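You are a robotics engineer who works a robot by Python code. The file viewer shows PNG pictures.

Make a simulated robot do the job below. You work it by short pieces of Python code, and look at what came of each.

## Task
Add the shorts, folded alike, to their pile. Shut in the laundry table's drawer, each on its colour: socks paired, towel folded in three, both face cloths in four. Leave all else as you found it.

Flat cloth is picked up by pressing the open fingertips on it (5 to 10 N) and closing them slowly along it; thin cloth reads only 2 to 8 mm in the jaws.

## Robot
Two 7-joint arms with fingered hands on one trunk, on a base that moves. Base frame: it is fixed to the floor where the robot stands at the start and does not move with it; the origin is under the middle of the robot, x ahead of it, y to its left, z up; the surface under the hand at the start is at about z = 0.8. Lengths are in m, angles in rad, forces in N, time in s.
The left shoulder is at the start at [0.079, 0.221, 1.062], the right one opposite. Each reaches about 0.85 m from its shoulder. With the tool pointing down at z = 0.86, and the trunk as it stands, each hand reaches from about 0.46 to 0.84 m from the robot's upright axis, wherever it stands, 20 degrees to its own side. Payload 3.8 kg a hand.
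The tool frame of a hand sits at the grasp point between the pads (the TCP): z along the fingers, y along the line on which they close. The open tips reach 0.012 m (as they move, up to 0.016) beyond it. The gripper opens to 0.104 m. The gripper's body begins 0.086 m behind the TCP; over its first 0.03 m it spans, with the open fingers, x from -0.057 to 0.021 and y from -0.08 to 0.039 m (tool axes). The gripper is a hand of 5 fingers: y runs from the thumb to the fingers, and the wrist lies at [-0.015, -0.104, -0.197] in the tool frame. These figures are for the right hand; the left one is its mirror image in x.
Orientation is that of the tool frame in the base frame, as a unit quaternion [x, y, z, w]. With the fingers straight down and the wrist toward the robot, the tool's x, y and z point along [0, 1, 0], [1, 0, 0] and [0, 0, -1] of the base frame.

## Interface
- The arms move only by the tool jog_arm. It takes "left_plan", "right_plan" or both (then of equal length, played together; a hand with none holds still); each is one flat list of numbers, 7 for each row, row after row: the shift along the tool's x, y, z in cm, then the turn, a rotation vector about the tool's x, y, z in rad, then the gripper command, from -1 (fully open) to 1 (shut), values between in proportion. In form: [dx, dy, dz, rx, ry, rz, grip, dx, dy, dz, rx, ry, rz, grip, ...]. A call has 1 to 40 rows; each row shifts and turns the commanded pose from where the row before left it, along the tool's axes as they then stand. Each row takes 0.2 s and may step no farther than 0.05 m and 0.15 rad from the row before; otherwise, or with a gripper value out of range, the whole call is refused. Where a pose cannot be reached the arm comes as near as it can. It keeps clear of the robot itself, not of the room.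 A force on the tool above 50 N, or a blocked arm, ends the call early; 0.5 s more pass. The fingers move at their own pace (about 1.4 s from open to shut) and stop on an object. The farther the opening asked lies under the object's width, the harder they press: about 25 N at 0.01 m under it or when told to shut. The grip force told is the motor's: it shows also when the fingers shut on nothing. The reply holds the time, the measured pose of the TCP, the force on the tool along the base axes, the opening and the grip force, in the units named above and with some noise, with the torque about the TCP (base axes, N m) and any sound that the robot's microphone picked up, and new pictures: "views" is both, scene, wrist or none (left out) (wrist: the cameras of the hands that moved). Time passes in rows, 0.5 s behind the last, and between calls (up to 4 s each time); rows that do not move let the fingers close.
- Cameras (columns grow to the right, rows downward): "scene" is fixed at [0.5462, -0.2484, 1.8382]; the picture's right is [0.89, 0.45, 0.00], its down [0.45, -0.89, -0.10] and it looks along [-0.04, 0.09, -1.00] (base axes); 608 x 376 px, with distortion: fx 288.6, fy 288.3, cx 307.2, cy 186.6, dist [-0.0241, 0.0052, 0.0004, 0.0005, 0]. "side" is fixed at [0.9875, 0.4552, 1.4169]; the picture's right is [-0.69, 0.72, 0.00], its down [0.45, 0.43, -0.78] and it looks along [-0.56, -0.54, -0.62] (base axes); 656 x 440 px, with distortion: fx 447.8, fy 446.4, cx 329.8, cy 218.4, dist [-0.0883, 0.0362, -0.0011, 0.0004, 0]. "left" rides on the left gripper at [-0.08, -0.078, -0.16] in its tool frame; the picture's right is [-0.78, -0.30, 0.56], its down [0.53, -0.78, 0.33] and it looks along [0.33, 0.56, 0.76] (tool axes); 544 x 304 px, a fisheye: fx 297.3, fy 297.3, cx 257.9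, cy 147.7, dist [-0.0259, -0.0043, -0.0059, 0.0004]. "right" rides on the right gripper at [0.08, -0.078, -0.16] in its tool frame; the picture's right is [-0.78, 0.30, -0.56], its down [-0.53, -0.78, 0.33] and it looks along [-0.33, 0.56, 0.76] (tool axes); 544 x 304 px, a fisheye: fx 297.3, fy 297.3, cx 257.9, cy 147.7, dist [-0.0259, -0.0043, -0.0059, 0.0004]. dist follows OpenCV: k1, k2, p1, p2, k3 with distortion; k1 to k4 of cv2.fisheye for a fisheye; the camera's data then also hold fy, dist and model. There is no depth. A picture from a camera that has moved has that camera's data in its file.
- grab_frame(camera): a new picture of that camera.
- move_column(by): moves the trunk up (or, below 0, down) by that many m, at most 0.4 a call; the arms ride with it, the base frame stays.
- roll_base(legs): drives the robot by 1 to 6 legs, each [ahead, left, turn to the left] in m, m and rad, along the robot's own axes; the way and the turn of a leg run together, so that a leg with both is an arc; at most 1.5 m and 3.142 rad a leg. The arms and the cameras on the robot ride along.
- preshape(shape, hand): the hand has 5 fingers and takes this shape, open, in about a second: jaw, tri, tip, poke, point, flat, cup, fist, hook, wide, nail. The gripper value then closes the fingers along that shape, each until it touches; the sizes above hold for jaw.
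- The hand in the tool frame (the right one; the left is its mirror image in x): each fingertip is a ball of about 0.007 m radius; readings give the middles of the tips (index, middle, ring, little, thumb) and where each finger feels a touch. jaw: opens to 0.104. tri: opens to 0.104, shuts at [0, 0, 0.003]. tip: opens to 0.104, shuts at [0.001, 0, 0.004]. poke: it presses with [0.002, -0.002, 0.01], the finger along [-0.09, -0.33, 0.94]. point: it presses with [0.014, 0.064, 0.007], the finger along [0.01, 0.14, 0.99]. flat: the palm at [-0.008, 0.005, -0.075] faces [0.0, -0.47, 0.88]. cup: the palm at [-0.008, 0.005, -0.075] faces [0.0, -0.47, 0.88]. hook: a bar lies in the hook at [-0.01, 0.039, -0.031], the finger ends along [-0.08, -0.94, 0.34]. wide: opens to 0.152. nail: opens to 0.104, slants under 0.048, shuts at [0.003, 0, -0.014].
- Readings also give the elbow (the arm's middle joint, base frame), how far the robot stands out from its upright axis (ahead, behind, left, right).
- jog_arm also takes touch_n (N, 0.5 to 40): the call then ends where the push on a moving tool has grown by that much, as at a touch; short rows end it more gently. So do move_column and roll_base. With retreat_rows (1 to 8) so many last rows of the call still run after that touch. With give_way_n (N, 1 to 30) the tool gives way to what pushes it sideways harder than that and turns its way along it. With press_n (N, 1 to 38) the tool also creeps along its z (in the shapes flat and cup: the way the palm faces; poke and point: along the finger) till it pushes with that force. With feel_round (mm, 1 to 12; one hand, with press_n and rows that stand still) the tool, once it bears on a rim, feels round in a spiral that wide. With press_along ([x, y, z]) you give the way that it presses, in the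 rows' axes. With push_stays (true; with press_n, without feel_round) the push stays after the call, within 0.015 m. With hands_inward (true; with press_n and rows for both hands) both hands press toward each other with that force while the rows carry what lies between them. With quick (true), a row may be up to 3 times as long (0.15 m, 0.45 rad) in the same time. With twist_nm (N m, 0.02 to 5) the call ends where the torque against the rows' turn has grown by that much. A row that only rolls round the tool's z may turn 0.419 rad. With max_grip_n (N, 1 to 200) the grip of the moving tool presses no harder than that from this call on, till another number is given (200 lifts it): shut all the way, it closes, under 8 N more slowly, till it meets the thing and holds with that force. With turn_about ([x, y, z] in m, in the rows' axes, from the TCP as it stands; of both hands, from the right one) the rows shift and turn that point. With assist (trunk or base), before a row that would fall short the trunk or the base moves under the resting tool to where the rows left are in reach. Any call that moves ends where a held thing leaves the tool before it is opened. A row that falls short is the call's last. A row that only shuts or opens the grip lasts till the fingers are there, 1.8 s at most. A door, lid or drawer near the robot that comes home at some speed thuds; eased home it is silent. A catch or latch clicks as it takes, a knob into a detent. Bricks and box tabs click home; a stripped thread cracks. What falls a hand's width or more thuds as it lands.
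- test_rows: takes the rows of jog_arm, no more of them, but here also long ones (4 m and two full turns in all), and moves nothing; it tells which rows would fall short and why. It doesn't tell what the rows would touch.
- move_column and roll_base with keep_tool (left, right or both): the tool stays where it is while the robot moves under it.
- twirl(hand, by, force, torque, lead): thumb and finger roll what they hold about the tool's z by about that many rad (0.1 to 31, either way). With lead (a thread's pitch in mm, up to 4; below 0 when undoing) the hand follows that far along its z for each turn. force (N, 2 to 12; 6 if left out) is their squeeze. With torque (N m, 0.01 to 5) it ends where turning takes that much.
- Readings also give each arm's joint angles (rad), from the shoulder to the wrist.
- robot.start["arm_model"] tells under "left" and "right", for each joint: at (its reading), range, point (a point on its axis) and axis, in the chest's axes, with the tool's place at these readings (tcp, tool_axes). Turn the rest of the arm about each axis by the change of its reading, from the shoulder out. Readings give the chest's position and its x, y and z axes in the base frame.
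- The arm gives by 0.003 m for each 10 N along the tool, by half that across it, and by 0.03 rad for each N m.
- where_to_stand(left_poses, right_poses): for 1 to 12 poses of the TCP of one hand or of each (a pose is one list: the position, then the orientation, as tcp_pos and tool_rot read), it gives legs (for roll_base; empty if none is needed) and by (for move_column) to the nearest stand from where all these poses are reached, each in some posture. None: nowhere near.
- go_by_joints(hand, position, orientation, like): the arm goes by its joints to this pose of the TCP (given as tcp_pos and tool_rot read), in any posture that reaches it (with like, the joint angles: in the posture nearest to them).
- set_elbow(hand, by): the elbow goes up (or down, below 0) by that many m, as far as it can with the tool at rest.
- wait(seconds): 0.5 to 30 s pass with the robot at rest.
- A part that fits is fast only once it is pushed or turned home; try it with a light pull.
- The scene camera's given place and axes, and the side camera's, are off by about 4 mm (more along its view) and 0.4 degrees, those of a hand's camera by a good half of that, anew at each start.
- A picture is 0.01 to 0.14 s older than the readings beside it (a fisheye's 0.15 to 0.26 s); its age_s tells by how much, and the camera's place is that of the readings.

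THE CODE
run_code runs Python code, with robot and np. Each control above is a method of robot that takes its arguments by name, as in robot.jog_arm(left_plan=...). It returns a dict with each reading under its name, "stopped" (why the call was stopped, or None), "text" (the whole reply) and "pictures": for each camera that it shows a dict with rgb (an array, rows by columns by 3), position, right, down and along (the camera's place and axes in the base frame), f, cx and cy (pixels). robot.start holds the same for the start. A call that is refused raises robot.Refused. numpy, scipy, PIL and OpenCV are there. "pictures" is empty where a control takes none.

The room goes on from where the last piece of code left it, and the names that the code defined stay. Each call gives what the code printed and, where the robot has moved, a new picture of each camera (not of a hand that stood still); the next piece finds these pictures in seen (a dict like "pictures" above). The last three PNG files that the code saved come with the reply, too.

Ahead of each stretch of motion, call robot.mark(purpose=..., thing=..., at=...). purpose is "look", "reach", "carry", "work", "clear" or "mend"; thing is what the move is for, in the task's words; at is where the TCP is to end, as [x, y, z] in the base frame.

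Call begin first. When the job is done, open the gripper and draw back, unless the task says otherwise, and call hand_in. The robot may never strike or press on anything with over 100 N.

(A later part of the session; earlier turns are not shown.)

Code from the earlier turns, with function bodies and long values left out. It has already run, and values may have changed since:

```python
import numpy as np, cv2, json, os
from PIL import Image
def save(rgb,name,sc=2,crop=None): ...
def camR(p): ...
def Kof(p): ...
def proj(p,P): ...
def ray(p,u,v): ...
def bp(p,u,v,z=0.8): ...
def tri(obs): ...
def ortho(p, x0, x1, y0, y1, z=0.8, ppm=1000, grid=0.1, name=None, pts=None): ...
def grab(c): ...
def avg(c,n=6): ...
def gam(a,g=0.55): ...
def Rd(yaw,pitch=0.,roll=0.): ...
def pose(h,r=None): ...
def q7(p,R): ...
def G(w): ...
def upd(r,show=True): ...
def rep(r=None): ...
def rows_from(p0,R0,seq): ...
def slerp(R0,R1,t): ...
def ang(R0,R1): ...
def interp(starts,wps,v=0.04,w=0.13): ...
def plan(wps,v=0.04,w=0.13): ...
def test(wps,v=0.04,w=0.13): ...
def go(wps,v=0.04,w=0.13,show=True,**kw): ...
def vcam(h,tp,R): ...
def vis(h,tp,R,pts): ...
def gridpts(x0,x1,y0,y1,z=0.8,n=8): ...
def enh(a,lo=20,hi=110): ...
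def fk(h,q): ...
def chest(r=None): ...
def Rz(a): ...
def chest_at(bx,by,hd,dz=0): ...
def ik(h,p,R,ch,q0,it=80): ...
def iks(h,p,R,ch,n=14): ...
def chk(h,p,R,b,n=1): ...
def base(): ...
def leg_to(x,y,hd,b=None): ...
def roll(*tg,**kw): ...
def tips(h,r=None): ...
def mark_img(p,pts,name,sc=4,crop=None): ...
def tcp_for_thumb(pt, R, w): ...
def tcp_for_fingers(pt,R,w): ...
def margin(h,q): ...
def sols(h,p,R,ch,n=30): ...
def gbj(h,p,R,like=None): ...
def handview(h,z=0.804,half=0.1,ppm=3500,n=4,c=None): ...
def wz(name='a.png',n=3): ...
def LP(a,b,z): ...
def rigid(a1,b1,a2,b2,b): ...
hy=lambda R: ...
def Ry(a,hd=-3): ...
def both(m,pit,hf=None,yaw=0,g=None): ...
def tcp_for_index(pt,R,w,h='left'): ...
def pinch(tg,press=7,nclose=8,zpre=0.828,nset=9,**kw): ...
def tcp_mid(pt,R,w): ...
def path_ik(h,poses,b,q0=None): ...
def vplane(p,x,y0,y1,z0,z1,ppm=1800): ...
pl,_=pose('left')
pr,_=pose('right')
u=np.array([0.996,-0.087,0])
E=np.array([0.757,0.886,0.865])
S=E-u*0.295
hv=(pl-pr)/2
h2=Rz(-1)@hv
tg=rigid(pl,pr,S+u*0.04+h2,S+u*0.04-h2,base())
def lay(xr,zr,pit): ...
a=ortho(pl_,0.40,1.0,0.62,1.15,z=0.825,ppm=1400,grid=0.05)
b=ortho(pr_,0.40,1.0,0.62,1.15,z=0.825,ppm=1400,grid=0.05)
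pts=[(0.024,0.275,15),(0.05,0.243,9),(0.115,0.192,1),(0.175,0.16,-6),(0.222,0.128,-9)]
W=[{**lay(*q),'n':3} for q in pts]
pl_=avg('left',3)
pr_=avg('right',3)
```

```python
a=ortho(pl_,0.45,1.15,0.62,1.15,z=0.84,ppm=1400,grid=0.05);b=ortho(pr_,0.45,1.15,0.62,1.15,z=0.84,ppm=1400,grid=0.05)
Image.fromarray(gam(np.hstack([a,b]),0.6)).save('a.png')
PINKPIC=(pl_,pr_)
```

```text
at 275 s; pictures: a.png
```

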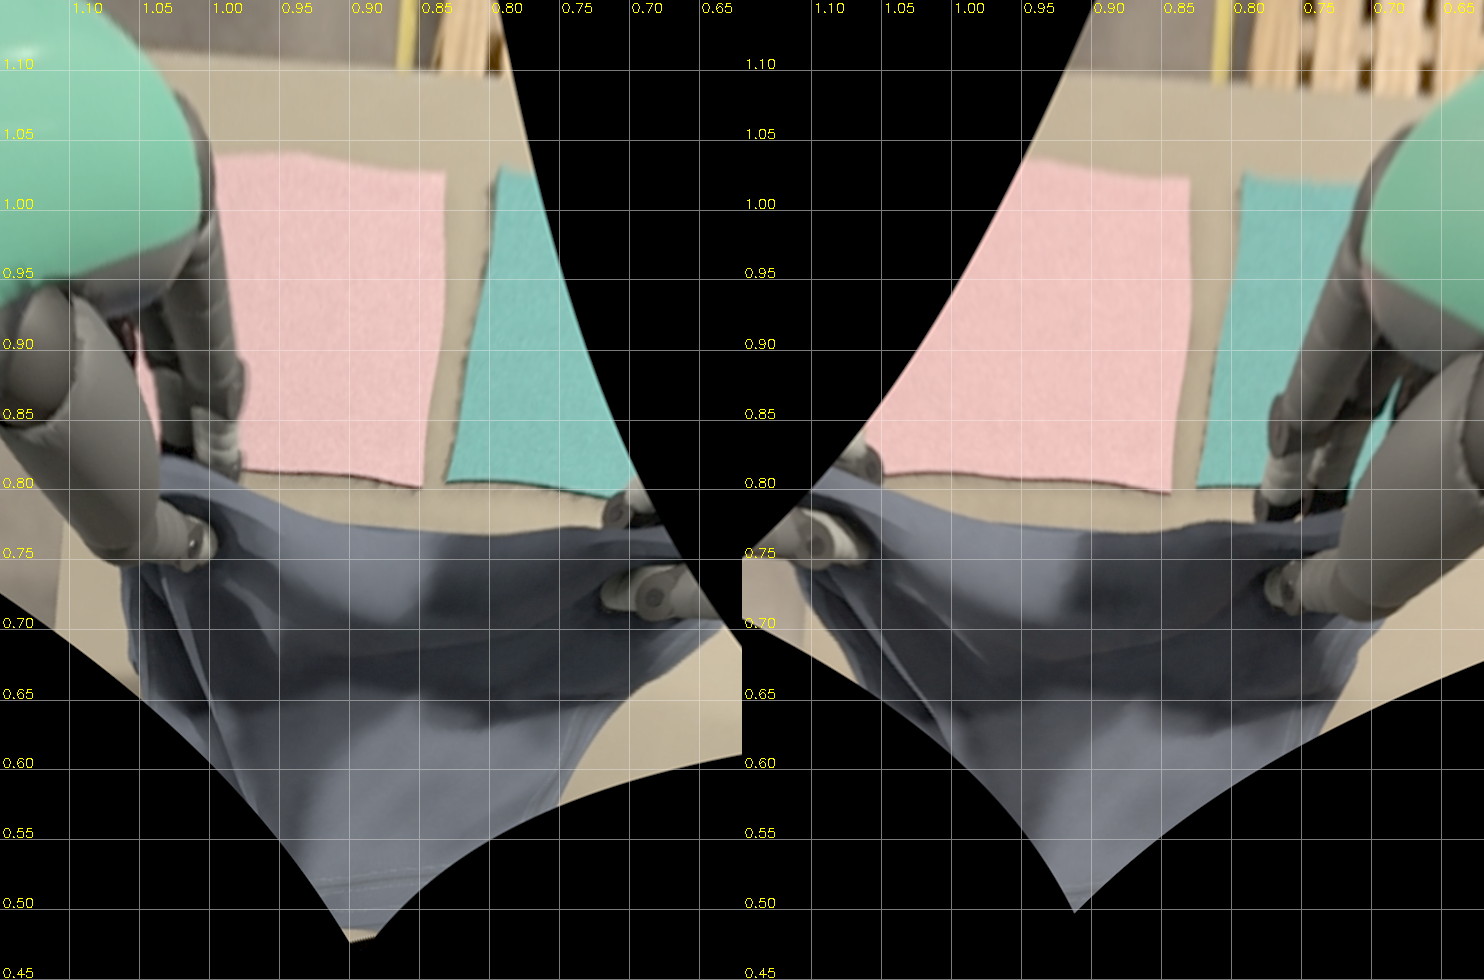

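```python
pts=[(0.258,0.10,-10),(0.284,0.068,-10),(0.30,0.036,-9)]
W=[{**lay(*q),'n':3} for q in pts]
r=go(W)
pl_=avg('left',3);pr_=avg('right',3)
save(gam(np.hstack([pl_['rgb'],pr_['rgb']]),0.6),'b.png',1.6)
a=ortho(pl_,0.5,0.95,0.66,1.12,z=0.835,ppm=1700,grid=0.05);b=ortho(pr_,0.5,0.95,0.66,1.12,z=0.835,ppm=1700,grid=0.05)
Image.fromarray(gam(np.hstack([a,b]),0.6)).save('a.png')
```

```text
t 277.3 stopped: None base [-0.0162, 0.9712, -0.097] chest [0.0252, 0.9656, 1.0723]
  left [0.7754 0.9782 0.8669] yaw -19.8 z [ 0.03 -0.04 -1.  ] F [0.1, -1.0, -0.3] w 0.0054 gf 22.1 elb [0.3757, 1.1645, 1.0206]
  right [0.752  0.7916 0.8653] yaw 7.9 z [ 0.03  0.04 -1.  ] F [-0.4, 0.4, 0.6] w 0.004 gf 22.1 elb [0.3267, 0.6662, 1.051]
   | left joints allow a turn about the tool's z of: [0.349, -0.698]
   | right joints allow a turn about the tool's z of: [0.873, -0.349]
at 277 s; pictures: scene, right, left, side, b.png, a.png
```

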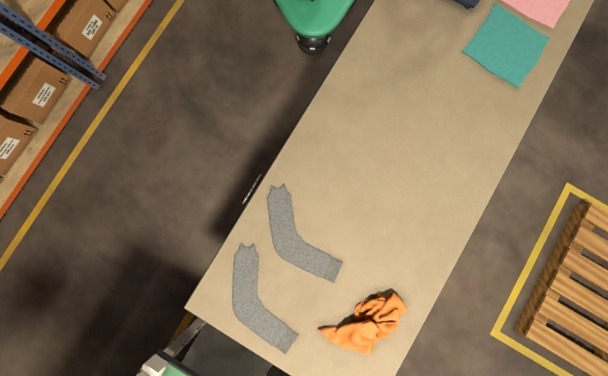

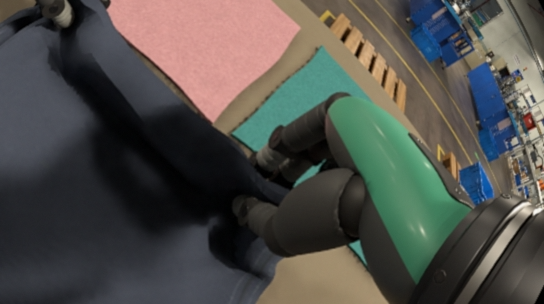

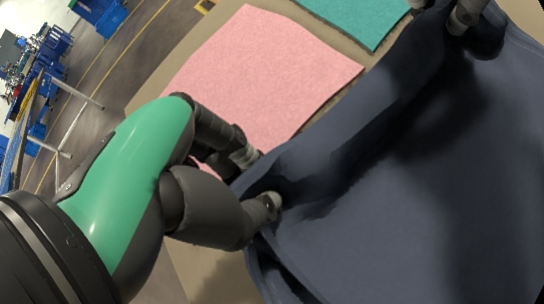

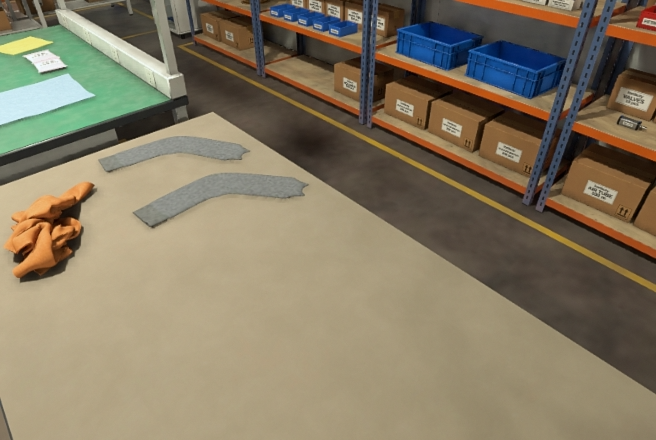

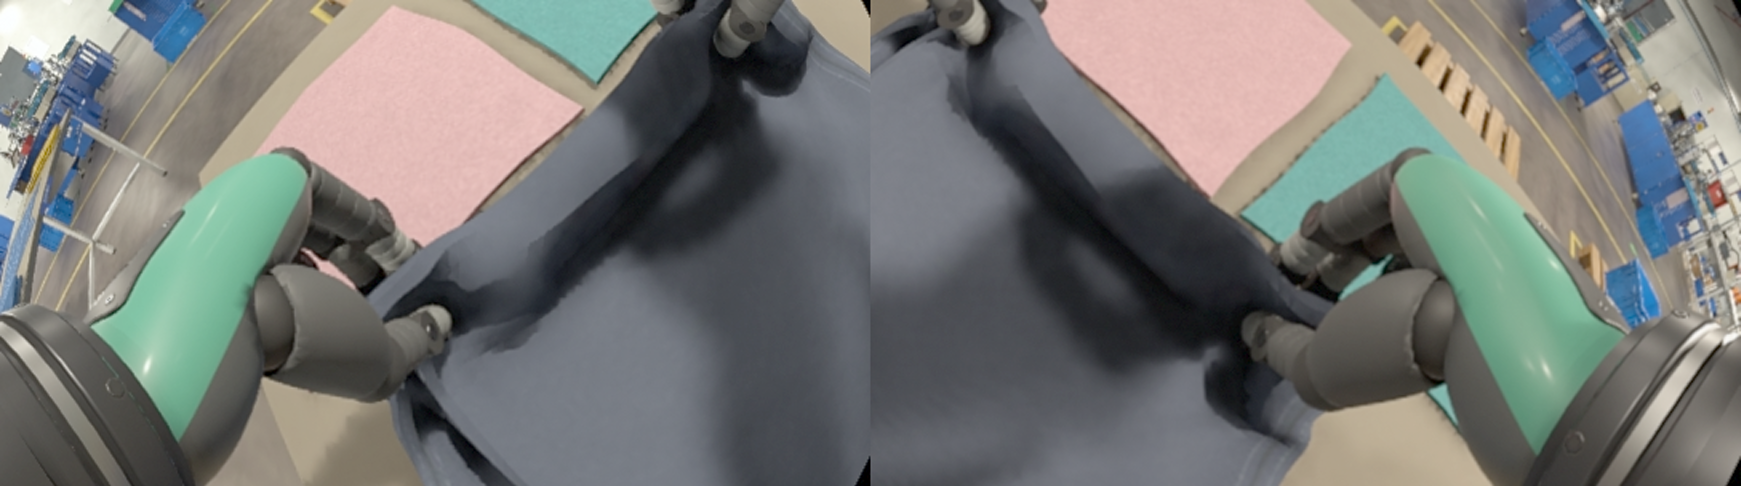

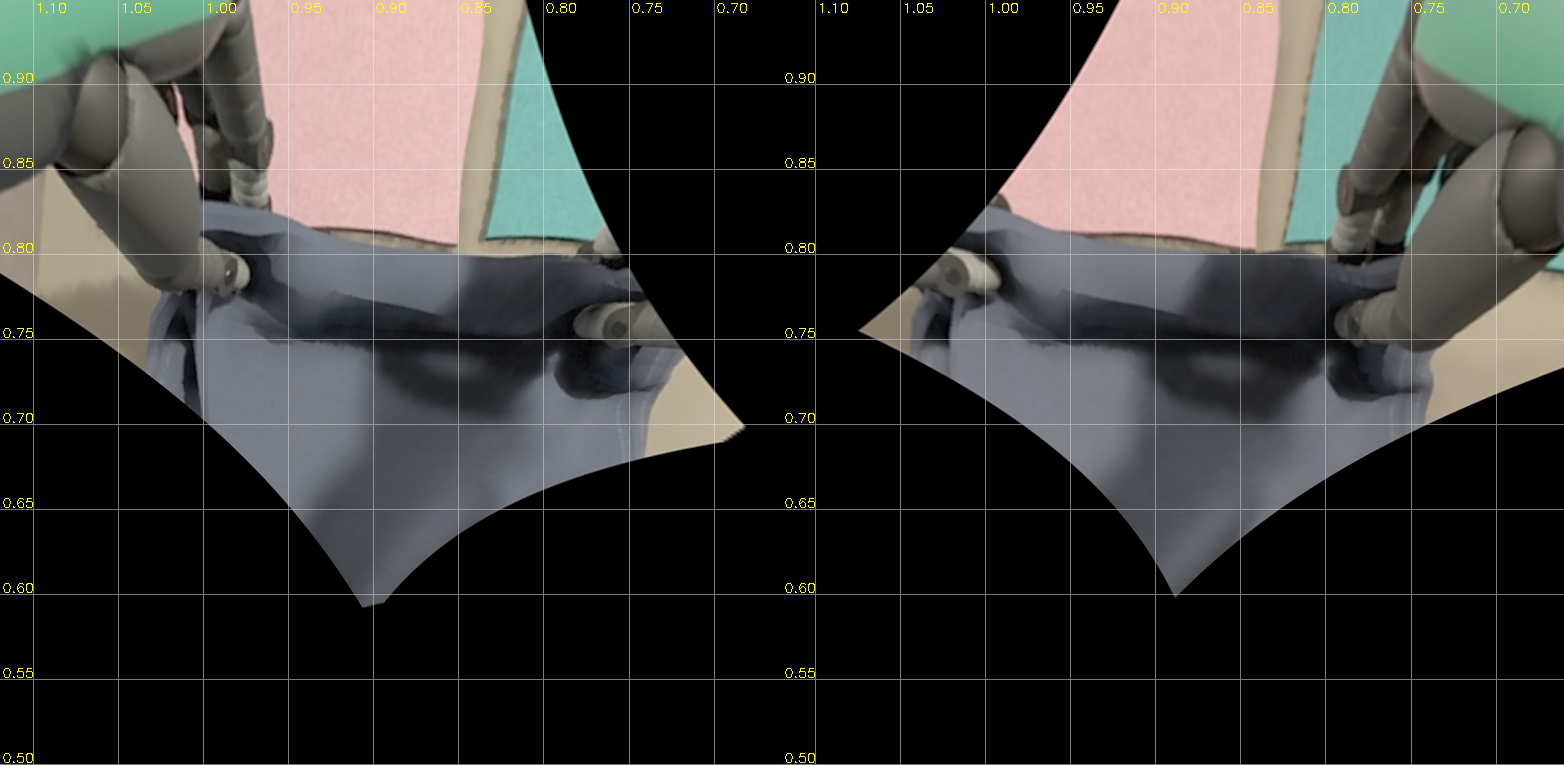

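```python
pl,Rl=pose('left');pr,Rr=pose('right');m=(pl+pr)/2
robot.mark(purpose='clear',thing='shorts on their pile',at=list(map(float,pl+[-0.03,0.02,0.13])))
g=G(0.05)
a=both(m+u*0.018+[0,0,0.003],-2,yaw=-2,g=g)
b_=both(m+u*0.02+[0,0,0.05],0,yaw=-2,g=g)
W=[{**a,'n':4},{**b_,'n':4}]
r=go(W)
pl_=avg('left',3);pr_=avg('right',3)
save(gam(np.hstack([pl_['rgb'],pr_['rgb']]),0.6),'b.png',1.6)
a=ortho(pl_,0.5,0.95,0.66,1.12,z=0.845,ppm=1700,grid=0.05);b=ortho(pr_,0.5,0.95,0.66,1.12,z=0.845,ppm=1700,grid=0.05)
Image.fromarray(gam(np.hstack([a,b]),0.6)).save('a.png')
```

```text
t 279.4 stopped: None base [-0.0162, 0.9712, -0.097] chest [0.0253, 0.9656, 1.0723]
  left [0.7927 0.9772 0.9174] yaw -19.9 z [ 0.18 -0.07 -0.98] F [-0.2, 0.5, 0.4] w 0.0494 gf 0.1 elb [0.3745, 1.1805, 1.0227]
  right [0.7727 0.7921 0.9153] yaw 7.7 z [ 0.19  0.03 -0.98] F [0.3, 0.0, 0.6] w 0.0497 gf 0.1 elb [0.3243, 0.6565, 1.0685]
   | left joints allow a turn about the tool's z of: [0.349, -0.873]
   | right joints allow a turn about the tool's z of: [0.873, -0.349]
at 279 s; pictures: scene, right, left, side, b.png, a.png
```

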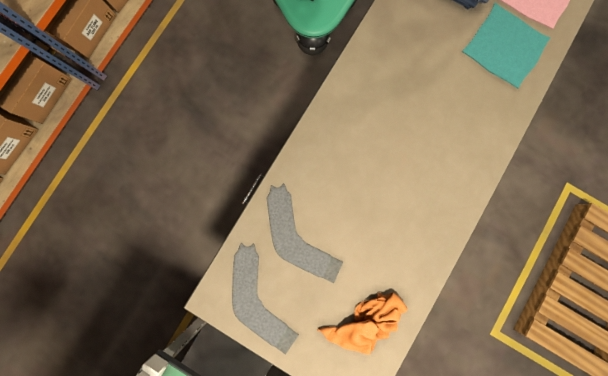

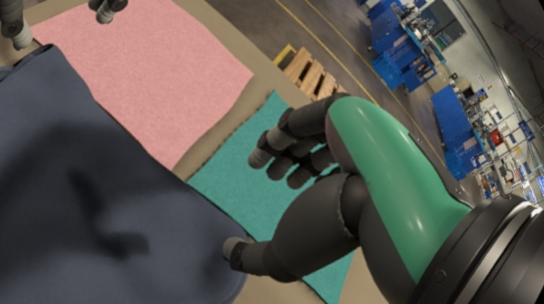

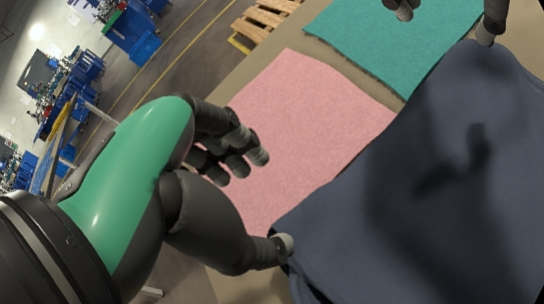

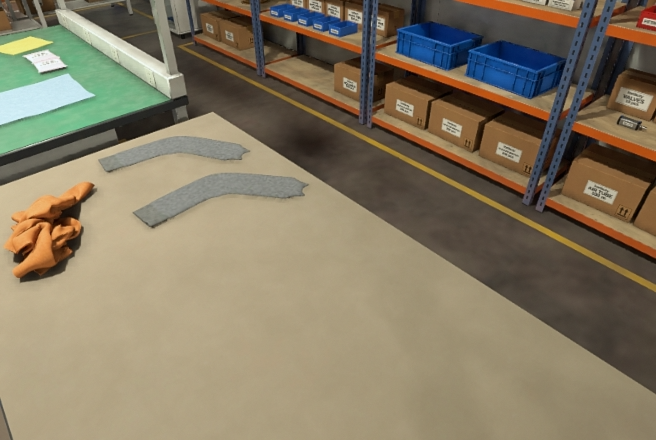

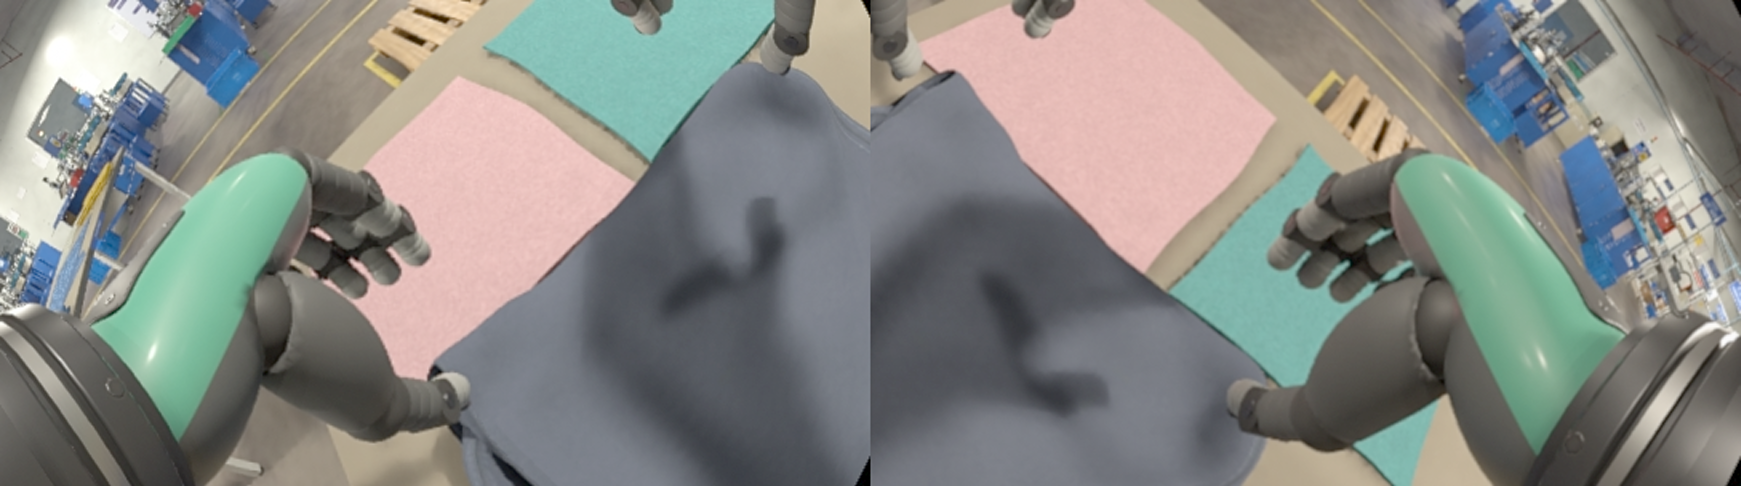

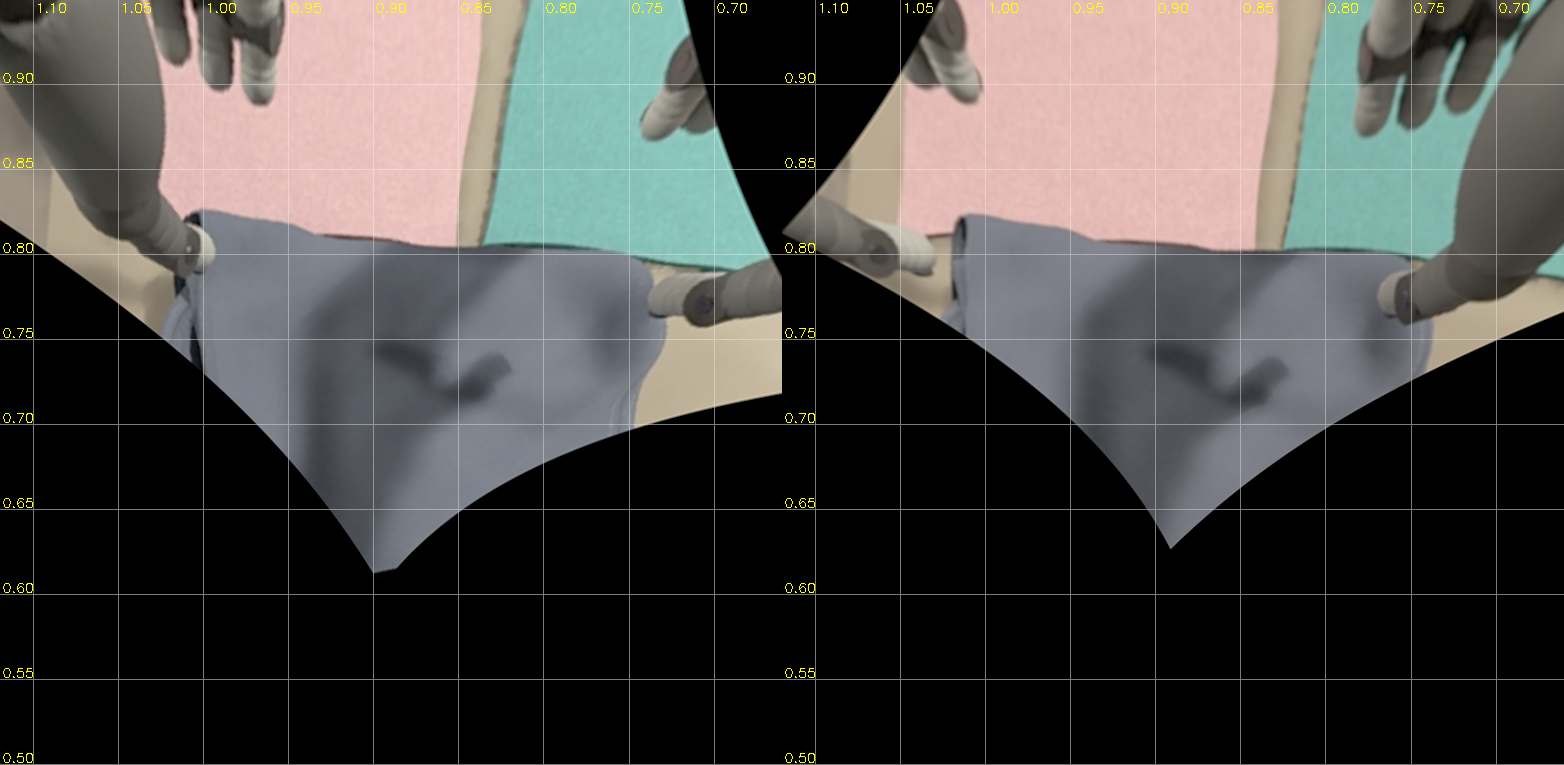

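```python
robot.mark(purpose='clear',thing='shorts on their pile',at=[0.60,1.04,0.98])
W=[{'left':(np.array([0.60,1.04,0.985]),Rd(-35,0),G(0.04)),'right':(np.array([0.585,0.80,0.985]),Rd(22,0),G(0.04)),'n':8}]
r=go(W)
pl_=avg('left',5);pr_=avg('right',5)
save(gam(np.hstack([pl_['rgb'],pr_['rgb']]),0.6),'b.png',1.6)
a=ortho(pl_,0.44,0.90,0.68,1.12,z=0.84,ppm=1800,grid=0.05);b=ortho(pr_,0.44,0.90,0.68,1.12,z=0.84,ppm=1800,grid=0.05)
Image.fromarray(gam(np.hstack([a,b]),0.6)).save('a.png')
```

```text
t 281.4 stopped: None base [-0.0162, 0.9712, -0.097] chest [0.025, 0.9657, 1.072]
  left [0.5991 1.0375 0.9852] yaw -34.8 z [ 0.01 -0.   -1.  ] F [-0.4, -0.6, -0.7] w 0.0395 gf 0.1 elb [0.336, 1.3234, 1.0053]
  right [0.5841 0.7992 0.9874] yaw 22.0 z [ 0.01 -0.   -1.  ] F [-0.2, 0.5, 0.4] w 0.04 gf 0.0 elb [0.2521, 0.5362, 1.1042]
   | left joints allow a turn about the tool's z of: [1.571, -2.443]
   | right joints allow a turn about the tool's z of: [2.443, -1.745]
at 281 s; pictures: scene, right, left, side, b.png, a.png
```

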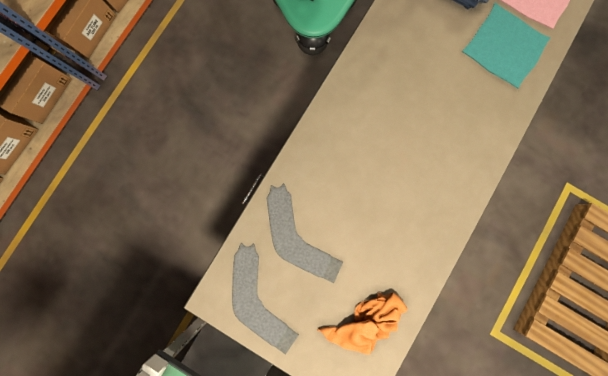

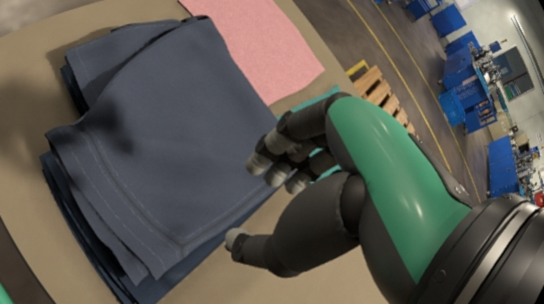

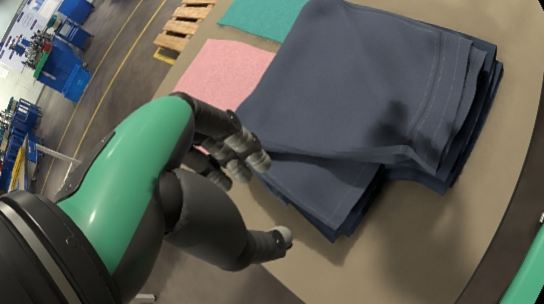

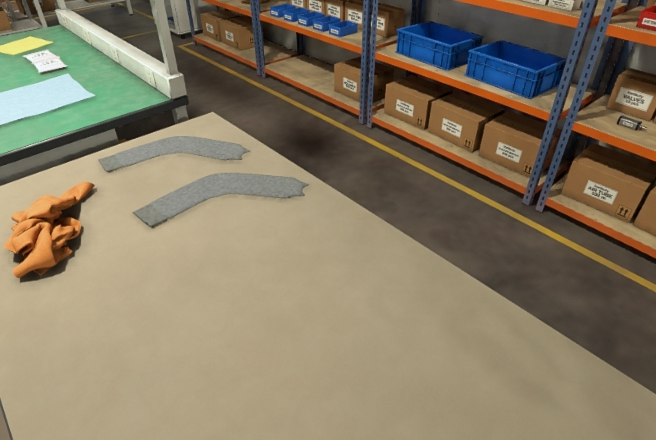

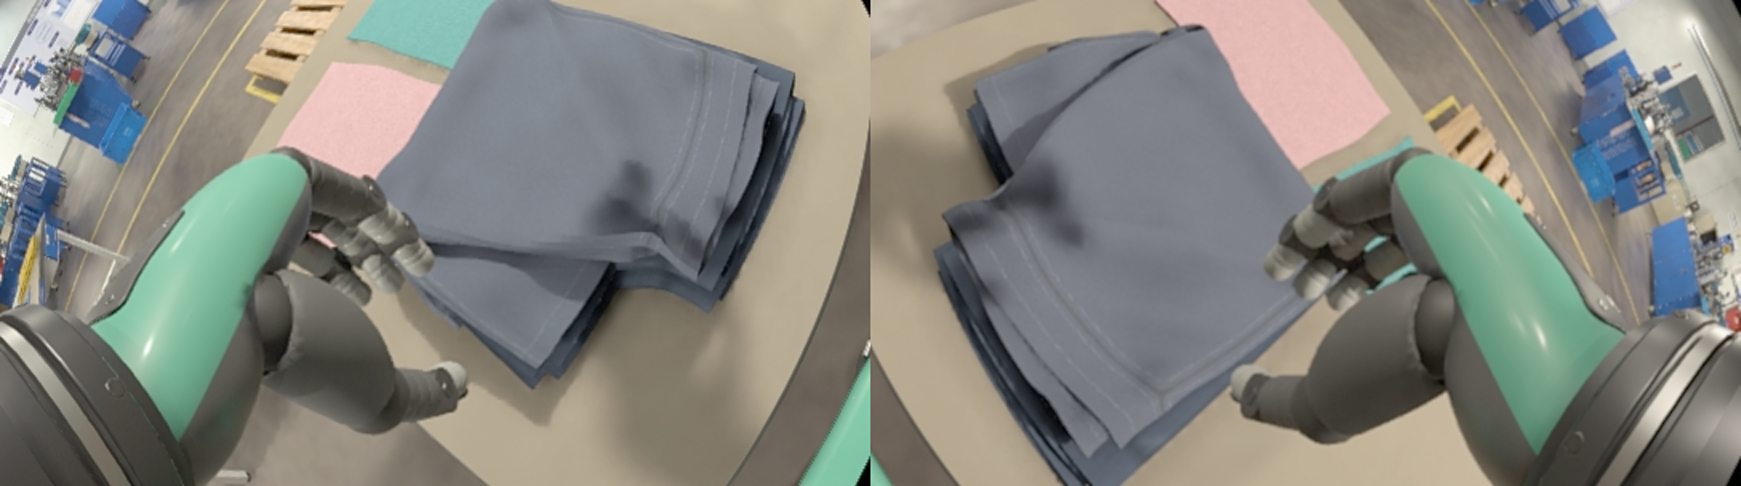

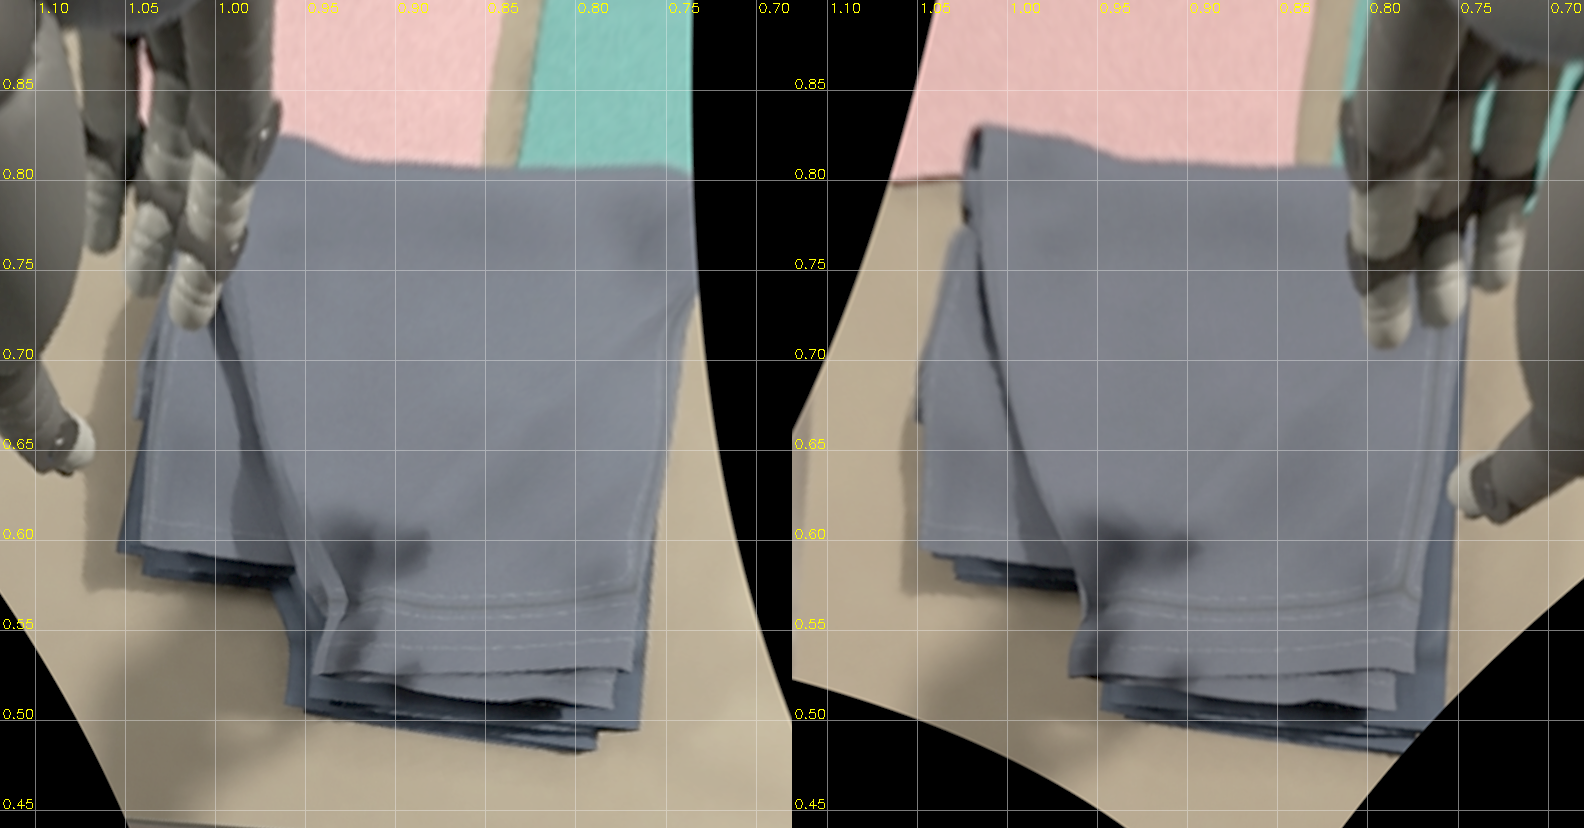

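```python
robot.mark(purpose='reach',thing='pink face cloth',at=[0.86,1.07,0.81])
r=roll((0.185,0.975,-4.5))
RL=Rd(-38,4);RR=Rd(32,4);w=0.04
tl=tcp_for_thumb([0.845,1.088,0.88],RL,w);tr=tcp_for_thumb([0.835,0.852,0.88],RR,w)
r=go([{'left':(np.array([tl[0],tl[1],0.885]),RL,G(w)),'right':(np.array([tr[0],tr[1],0.885]),RR,G(w)),'n':5}])
a,_=handview('left',z=0.803,half=0.09,ppm=4000);b,_=handview('right',z=0.803,half=0.09,ppm=4000)
Image.fromarray(gam(np.hstack([a,b]),0.8)).save('a.png')
print(tips('left'),tips('right'))
```

```text
t 283.9 stopped: None base [0.1836, 0.9757, -0.08] chest [0.2264, 0.9709, 1.071]
  left [0.796  1.0534 0.9864] yaw -33.8 z [ 0. -0. -1.] F [-0.2, 0.3, -0.6] w 0.0395 gf 0.1 elb [0.5325, 1.3336, 1.0068]
  right [0.7878 0.8148 0.9887] yaw 23.1 z [ 0.01 -0.   -1.  ] F [-0.1, -0.2, 0.4] w 0.0392 gf 0.2 elb [0.4569, 0.5483, 1.1054]
t 285.4 stopped: None base [0.1835, 0.9757, -0.08] chest [0.2264, 0.9711, 1.0719]
  left [0.8677 1.0695 0.884 ] yaw -38.3 z [ 0.05 -0.04 -1.  ] F [-0.4, 0.6, 1.2] w 0.0394 gf 0.0 elb [0.5237, 1.3296, 0.9694]
  right [0.8605 0.8662 0.8852] yaw 31.8 z [ 0.06  0.04 -1.  ] F [0.2, 0.0, 0.9] w 0.0396 gf 0.1 elb [0.5028, 0.6007, 1.0564]
   | left joints allow a turn about the tool's z of: [1.222, -2.443]
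   | right joints allow a turn about the tool's z of: [2.094, -1.047]
[[0.8854 1.0475 0.882 ]
 [0.896  1.0616 0.8816]
 [0.9065 1.0731 0.8857]
 [0.916  1.0847 0.8982]
 [0.8446 1.0877 0.8785]] [[0.8808 0.8851 0.8829]
 [0.89   0.8711 0.8835]
 [0.8987 0.8582 0.8866]
 [0.9075 0.8456 0.8988]
 [0.8369 0.852  0.8807]]
at 285 s; pictures: scene, right, left, side, a.png
```

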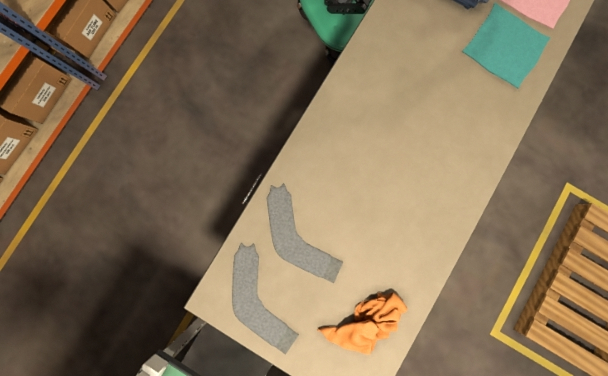

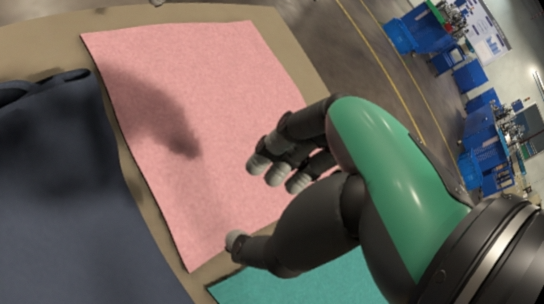

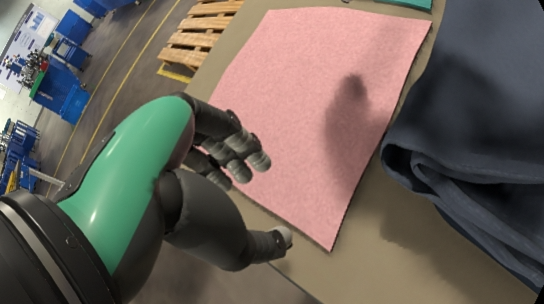

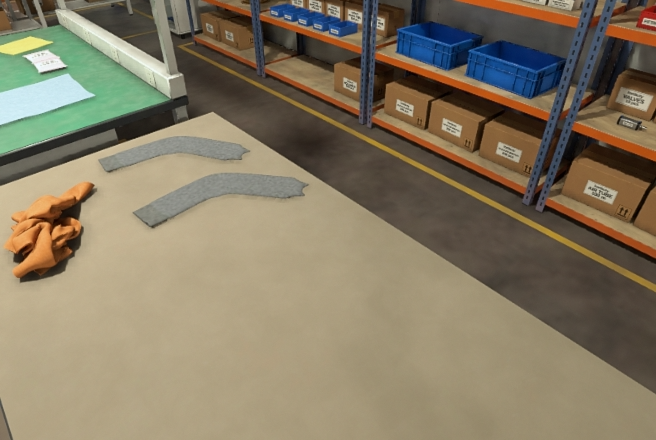

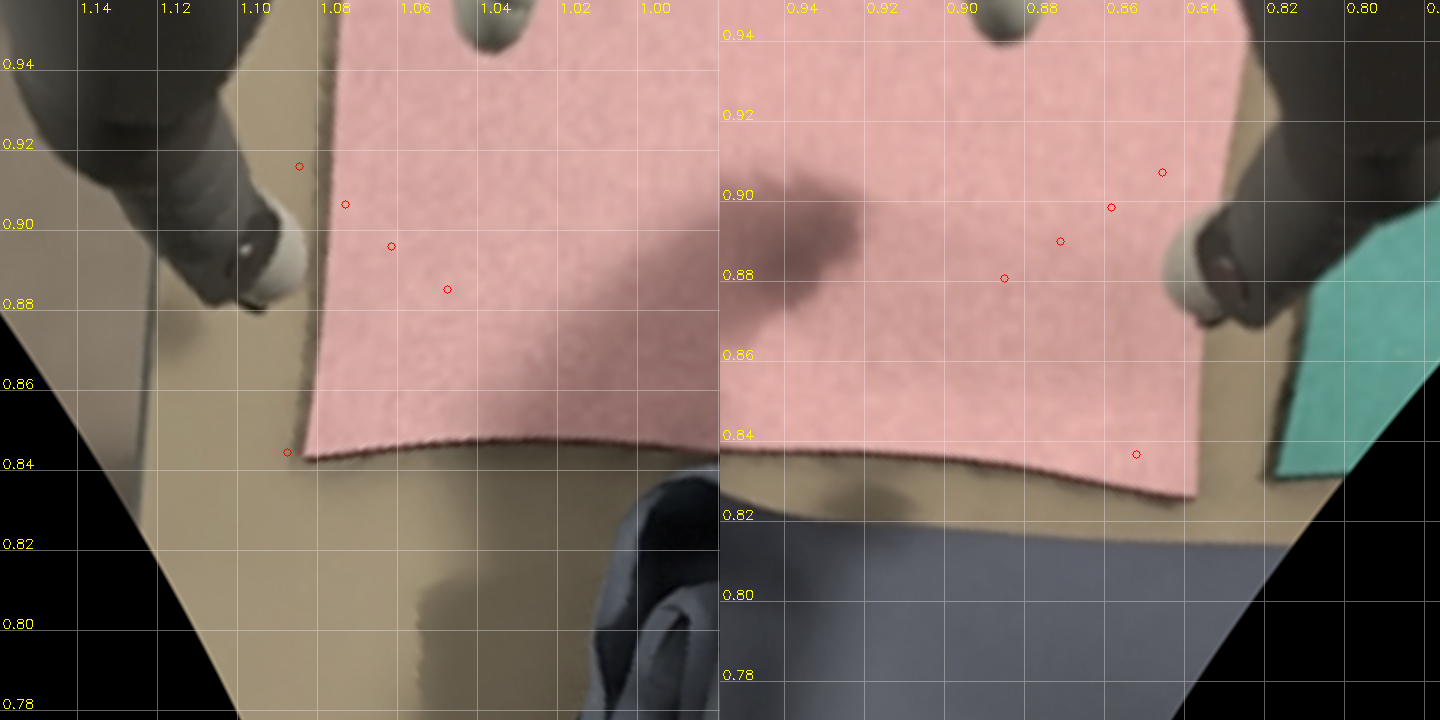

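```python
RL=Rd(-61,5);RR=Rd(55,5);w=0.04
tl=tcp_for_thumb([0.850,1.0925,0.83],RL,w);tr=tcp_for_thumb([0.832,0.829,0.83],RR,w)
r=go([{'left':(np.array([tl[0],tl[1],0.835]),RL,G(w)),'right':(np.array([tr[0],tr[1],0.835]),RR,G(w)),'n':5}])
a,_=handview('left',z=0.803,half=0.06,ppm=6000);b,_=handview('right',z=0.803,half=0.06,ppm=6000)
Image.fromarray(gam(np.hstack([a,b]),0.8)).save('a.png')
print(tips('left'),tips('right'))
```

```text
t 287.3 stopped: None base [0.1835, 0.9757, -0.08] chest [0.2268, 0.9704, 1.0716]
  left [0.8655 1.0707 0.8357] yaw -60.7 z [ 0.04 -0.08 -1.  ] F [-0.3, -0.3, 0.3] w 0.0394 gf 0.0 elb [0.5199, 1.3143, 0.9521]
  right [0.8467 0.8521 0.833 ] yaw 55.0 z [ 0.05  0.07 -1.  ] F [-0.1, -0.7, 0.4] w 0.0396 gf 0.0 elb [0.4978, 0.5952, 1.0157]
   | left joints allow a turn about the tool's z of: [0.698, -2.793]
   | right joints allow a turn about the tool's z of: [2.618, -0.698]
[[0.8735 1.0436 0.8343]
 [0.8887 1.0526 0.8339]
 [0.9028 1.0593 0.8381]
 [0.9157 1.0666 0.8505]
 [0.8512 1.0962 0.8296]] [[0.8579 0.8775 0.8312]
 [0.8719 0.8682 0.832 ]
 [0.8849 0.8598 0.8351]
 [0.8978 0.8514 0.8474]
 [0.8306 0.8298 0.8279]]
at 287 s; pictures: scene, right, left, side, a.png
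```

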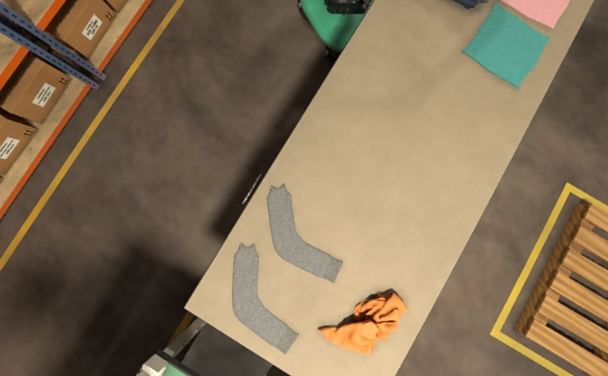

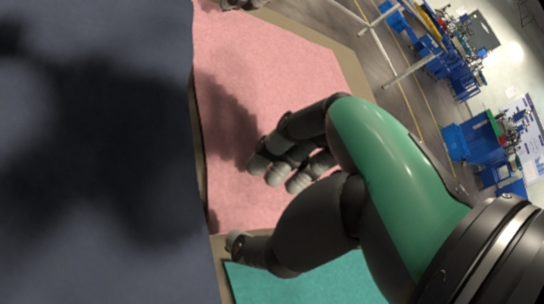

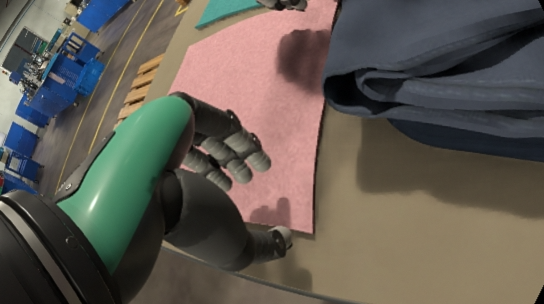

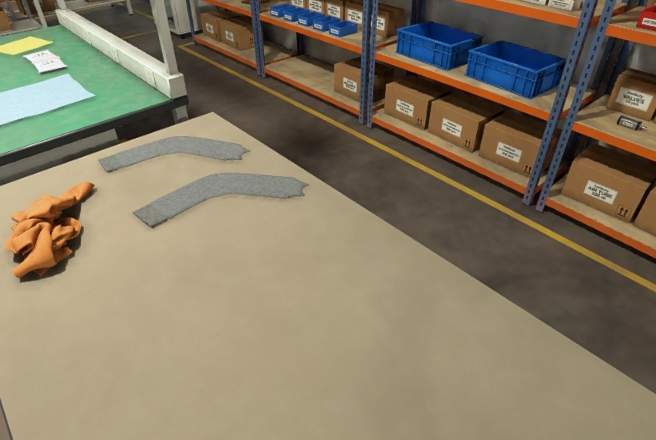

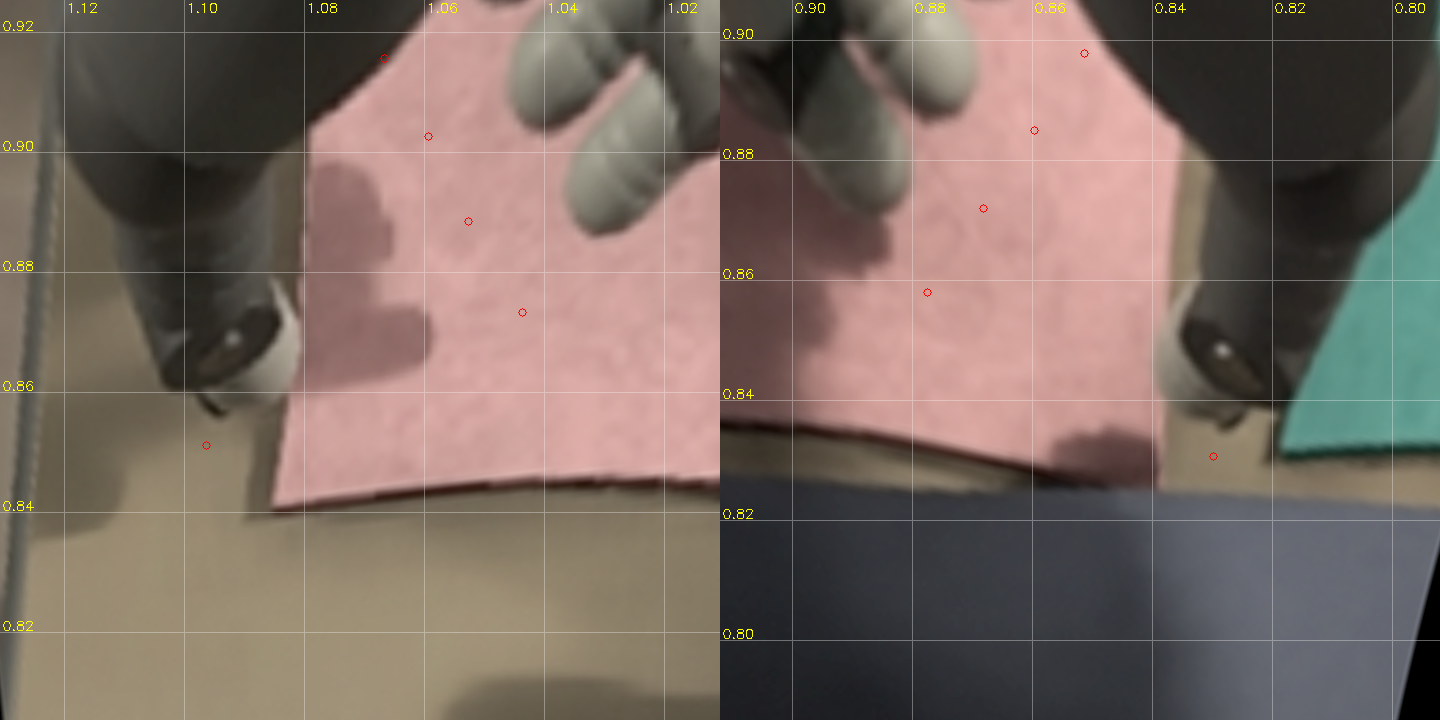

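```python
pl,_=pose('left');pr,_=pose('right')
r=pinch({'left':((pl[0]+0.0005,pl[1]-0.002),RL,0.006),'right':((pr[0]+0.0005,pr[1]-0.0005),RR,0.006)},press=7,nclose=7,zpre=0.82,nset=7,max_grip_n=15)
wz('a.png')
print(tips('left'),tips('right'))
```

```text
pressed {'left': (array([0.8631, 1.0689, 0.8164]), [-0.6, 1.4, 8.3], [0.21, 0.17, -0.02]), 'right': (array([0.8464, 0.8543, 0.8139]), [0.3, -1.7, 6.4], [-0.17, 0.15, -0.02])} None
t 292.7 stopped: None base [0.1834, 0.9757, -0.08] chest [0.2266, 0.9699, 1.0724]
  left [0.8675 1.0609 0.8126] yaw -61.5 z [ 0.05 -0.08 -1.  ] F [-2.1, -0.9, 6.7] w 0.0143 gf 14.8 elb [0.5237, 1.3023, 0.9408]
  right [0.8507 0.8603 0.8132] yaw 55.4 z [ 0.06  0.08 -1.  ] F [-0.2, 0.8, 6.9] w 0.0107 gf 14.9 elb [0.4983, 0.6022, 1.0027]
   | left joints allow a turn about the tool's z of: [0.698, -2.793]
   | right joints allow a turn about the tool's z of: [2.618, -0.698]
[[0.8702 1.0471 0.8109]
 [0.8841 1.0549 0.8119]
 [0.8966 1.0642 0.8141]
 [0.91   1.0719 0.8264]
 [0.8638 1.0639 0.8123]] [[0.8518 0.8729 0.8106]
 [0.8675 0.8657 0.8117]
 [0.8773 0.8521 0.8144]
 [0.891  0.843  0.8256]
 [0.8482 0.8586 0.8129]]
at 293 s; pictures: scene, right, left, side, a.png
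```

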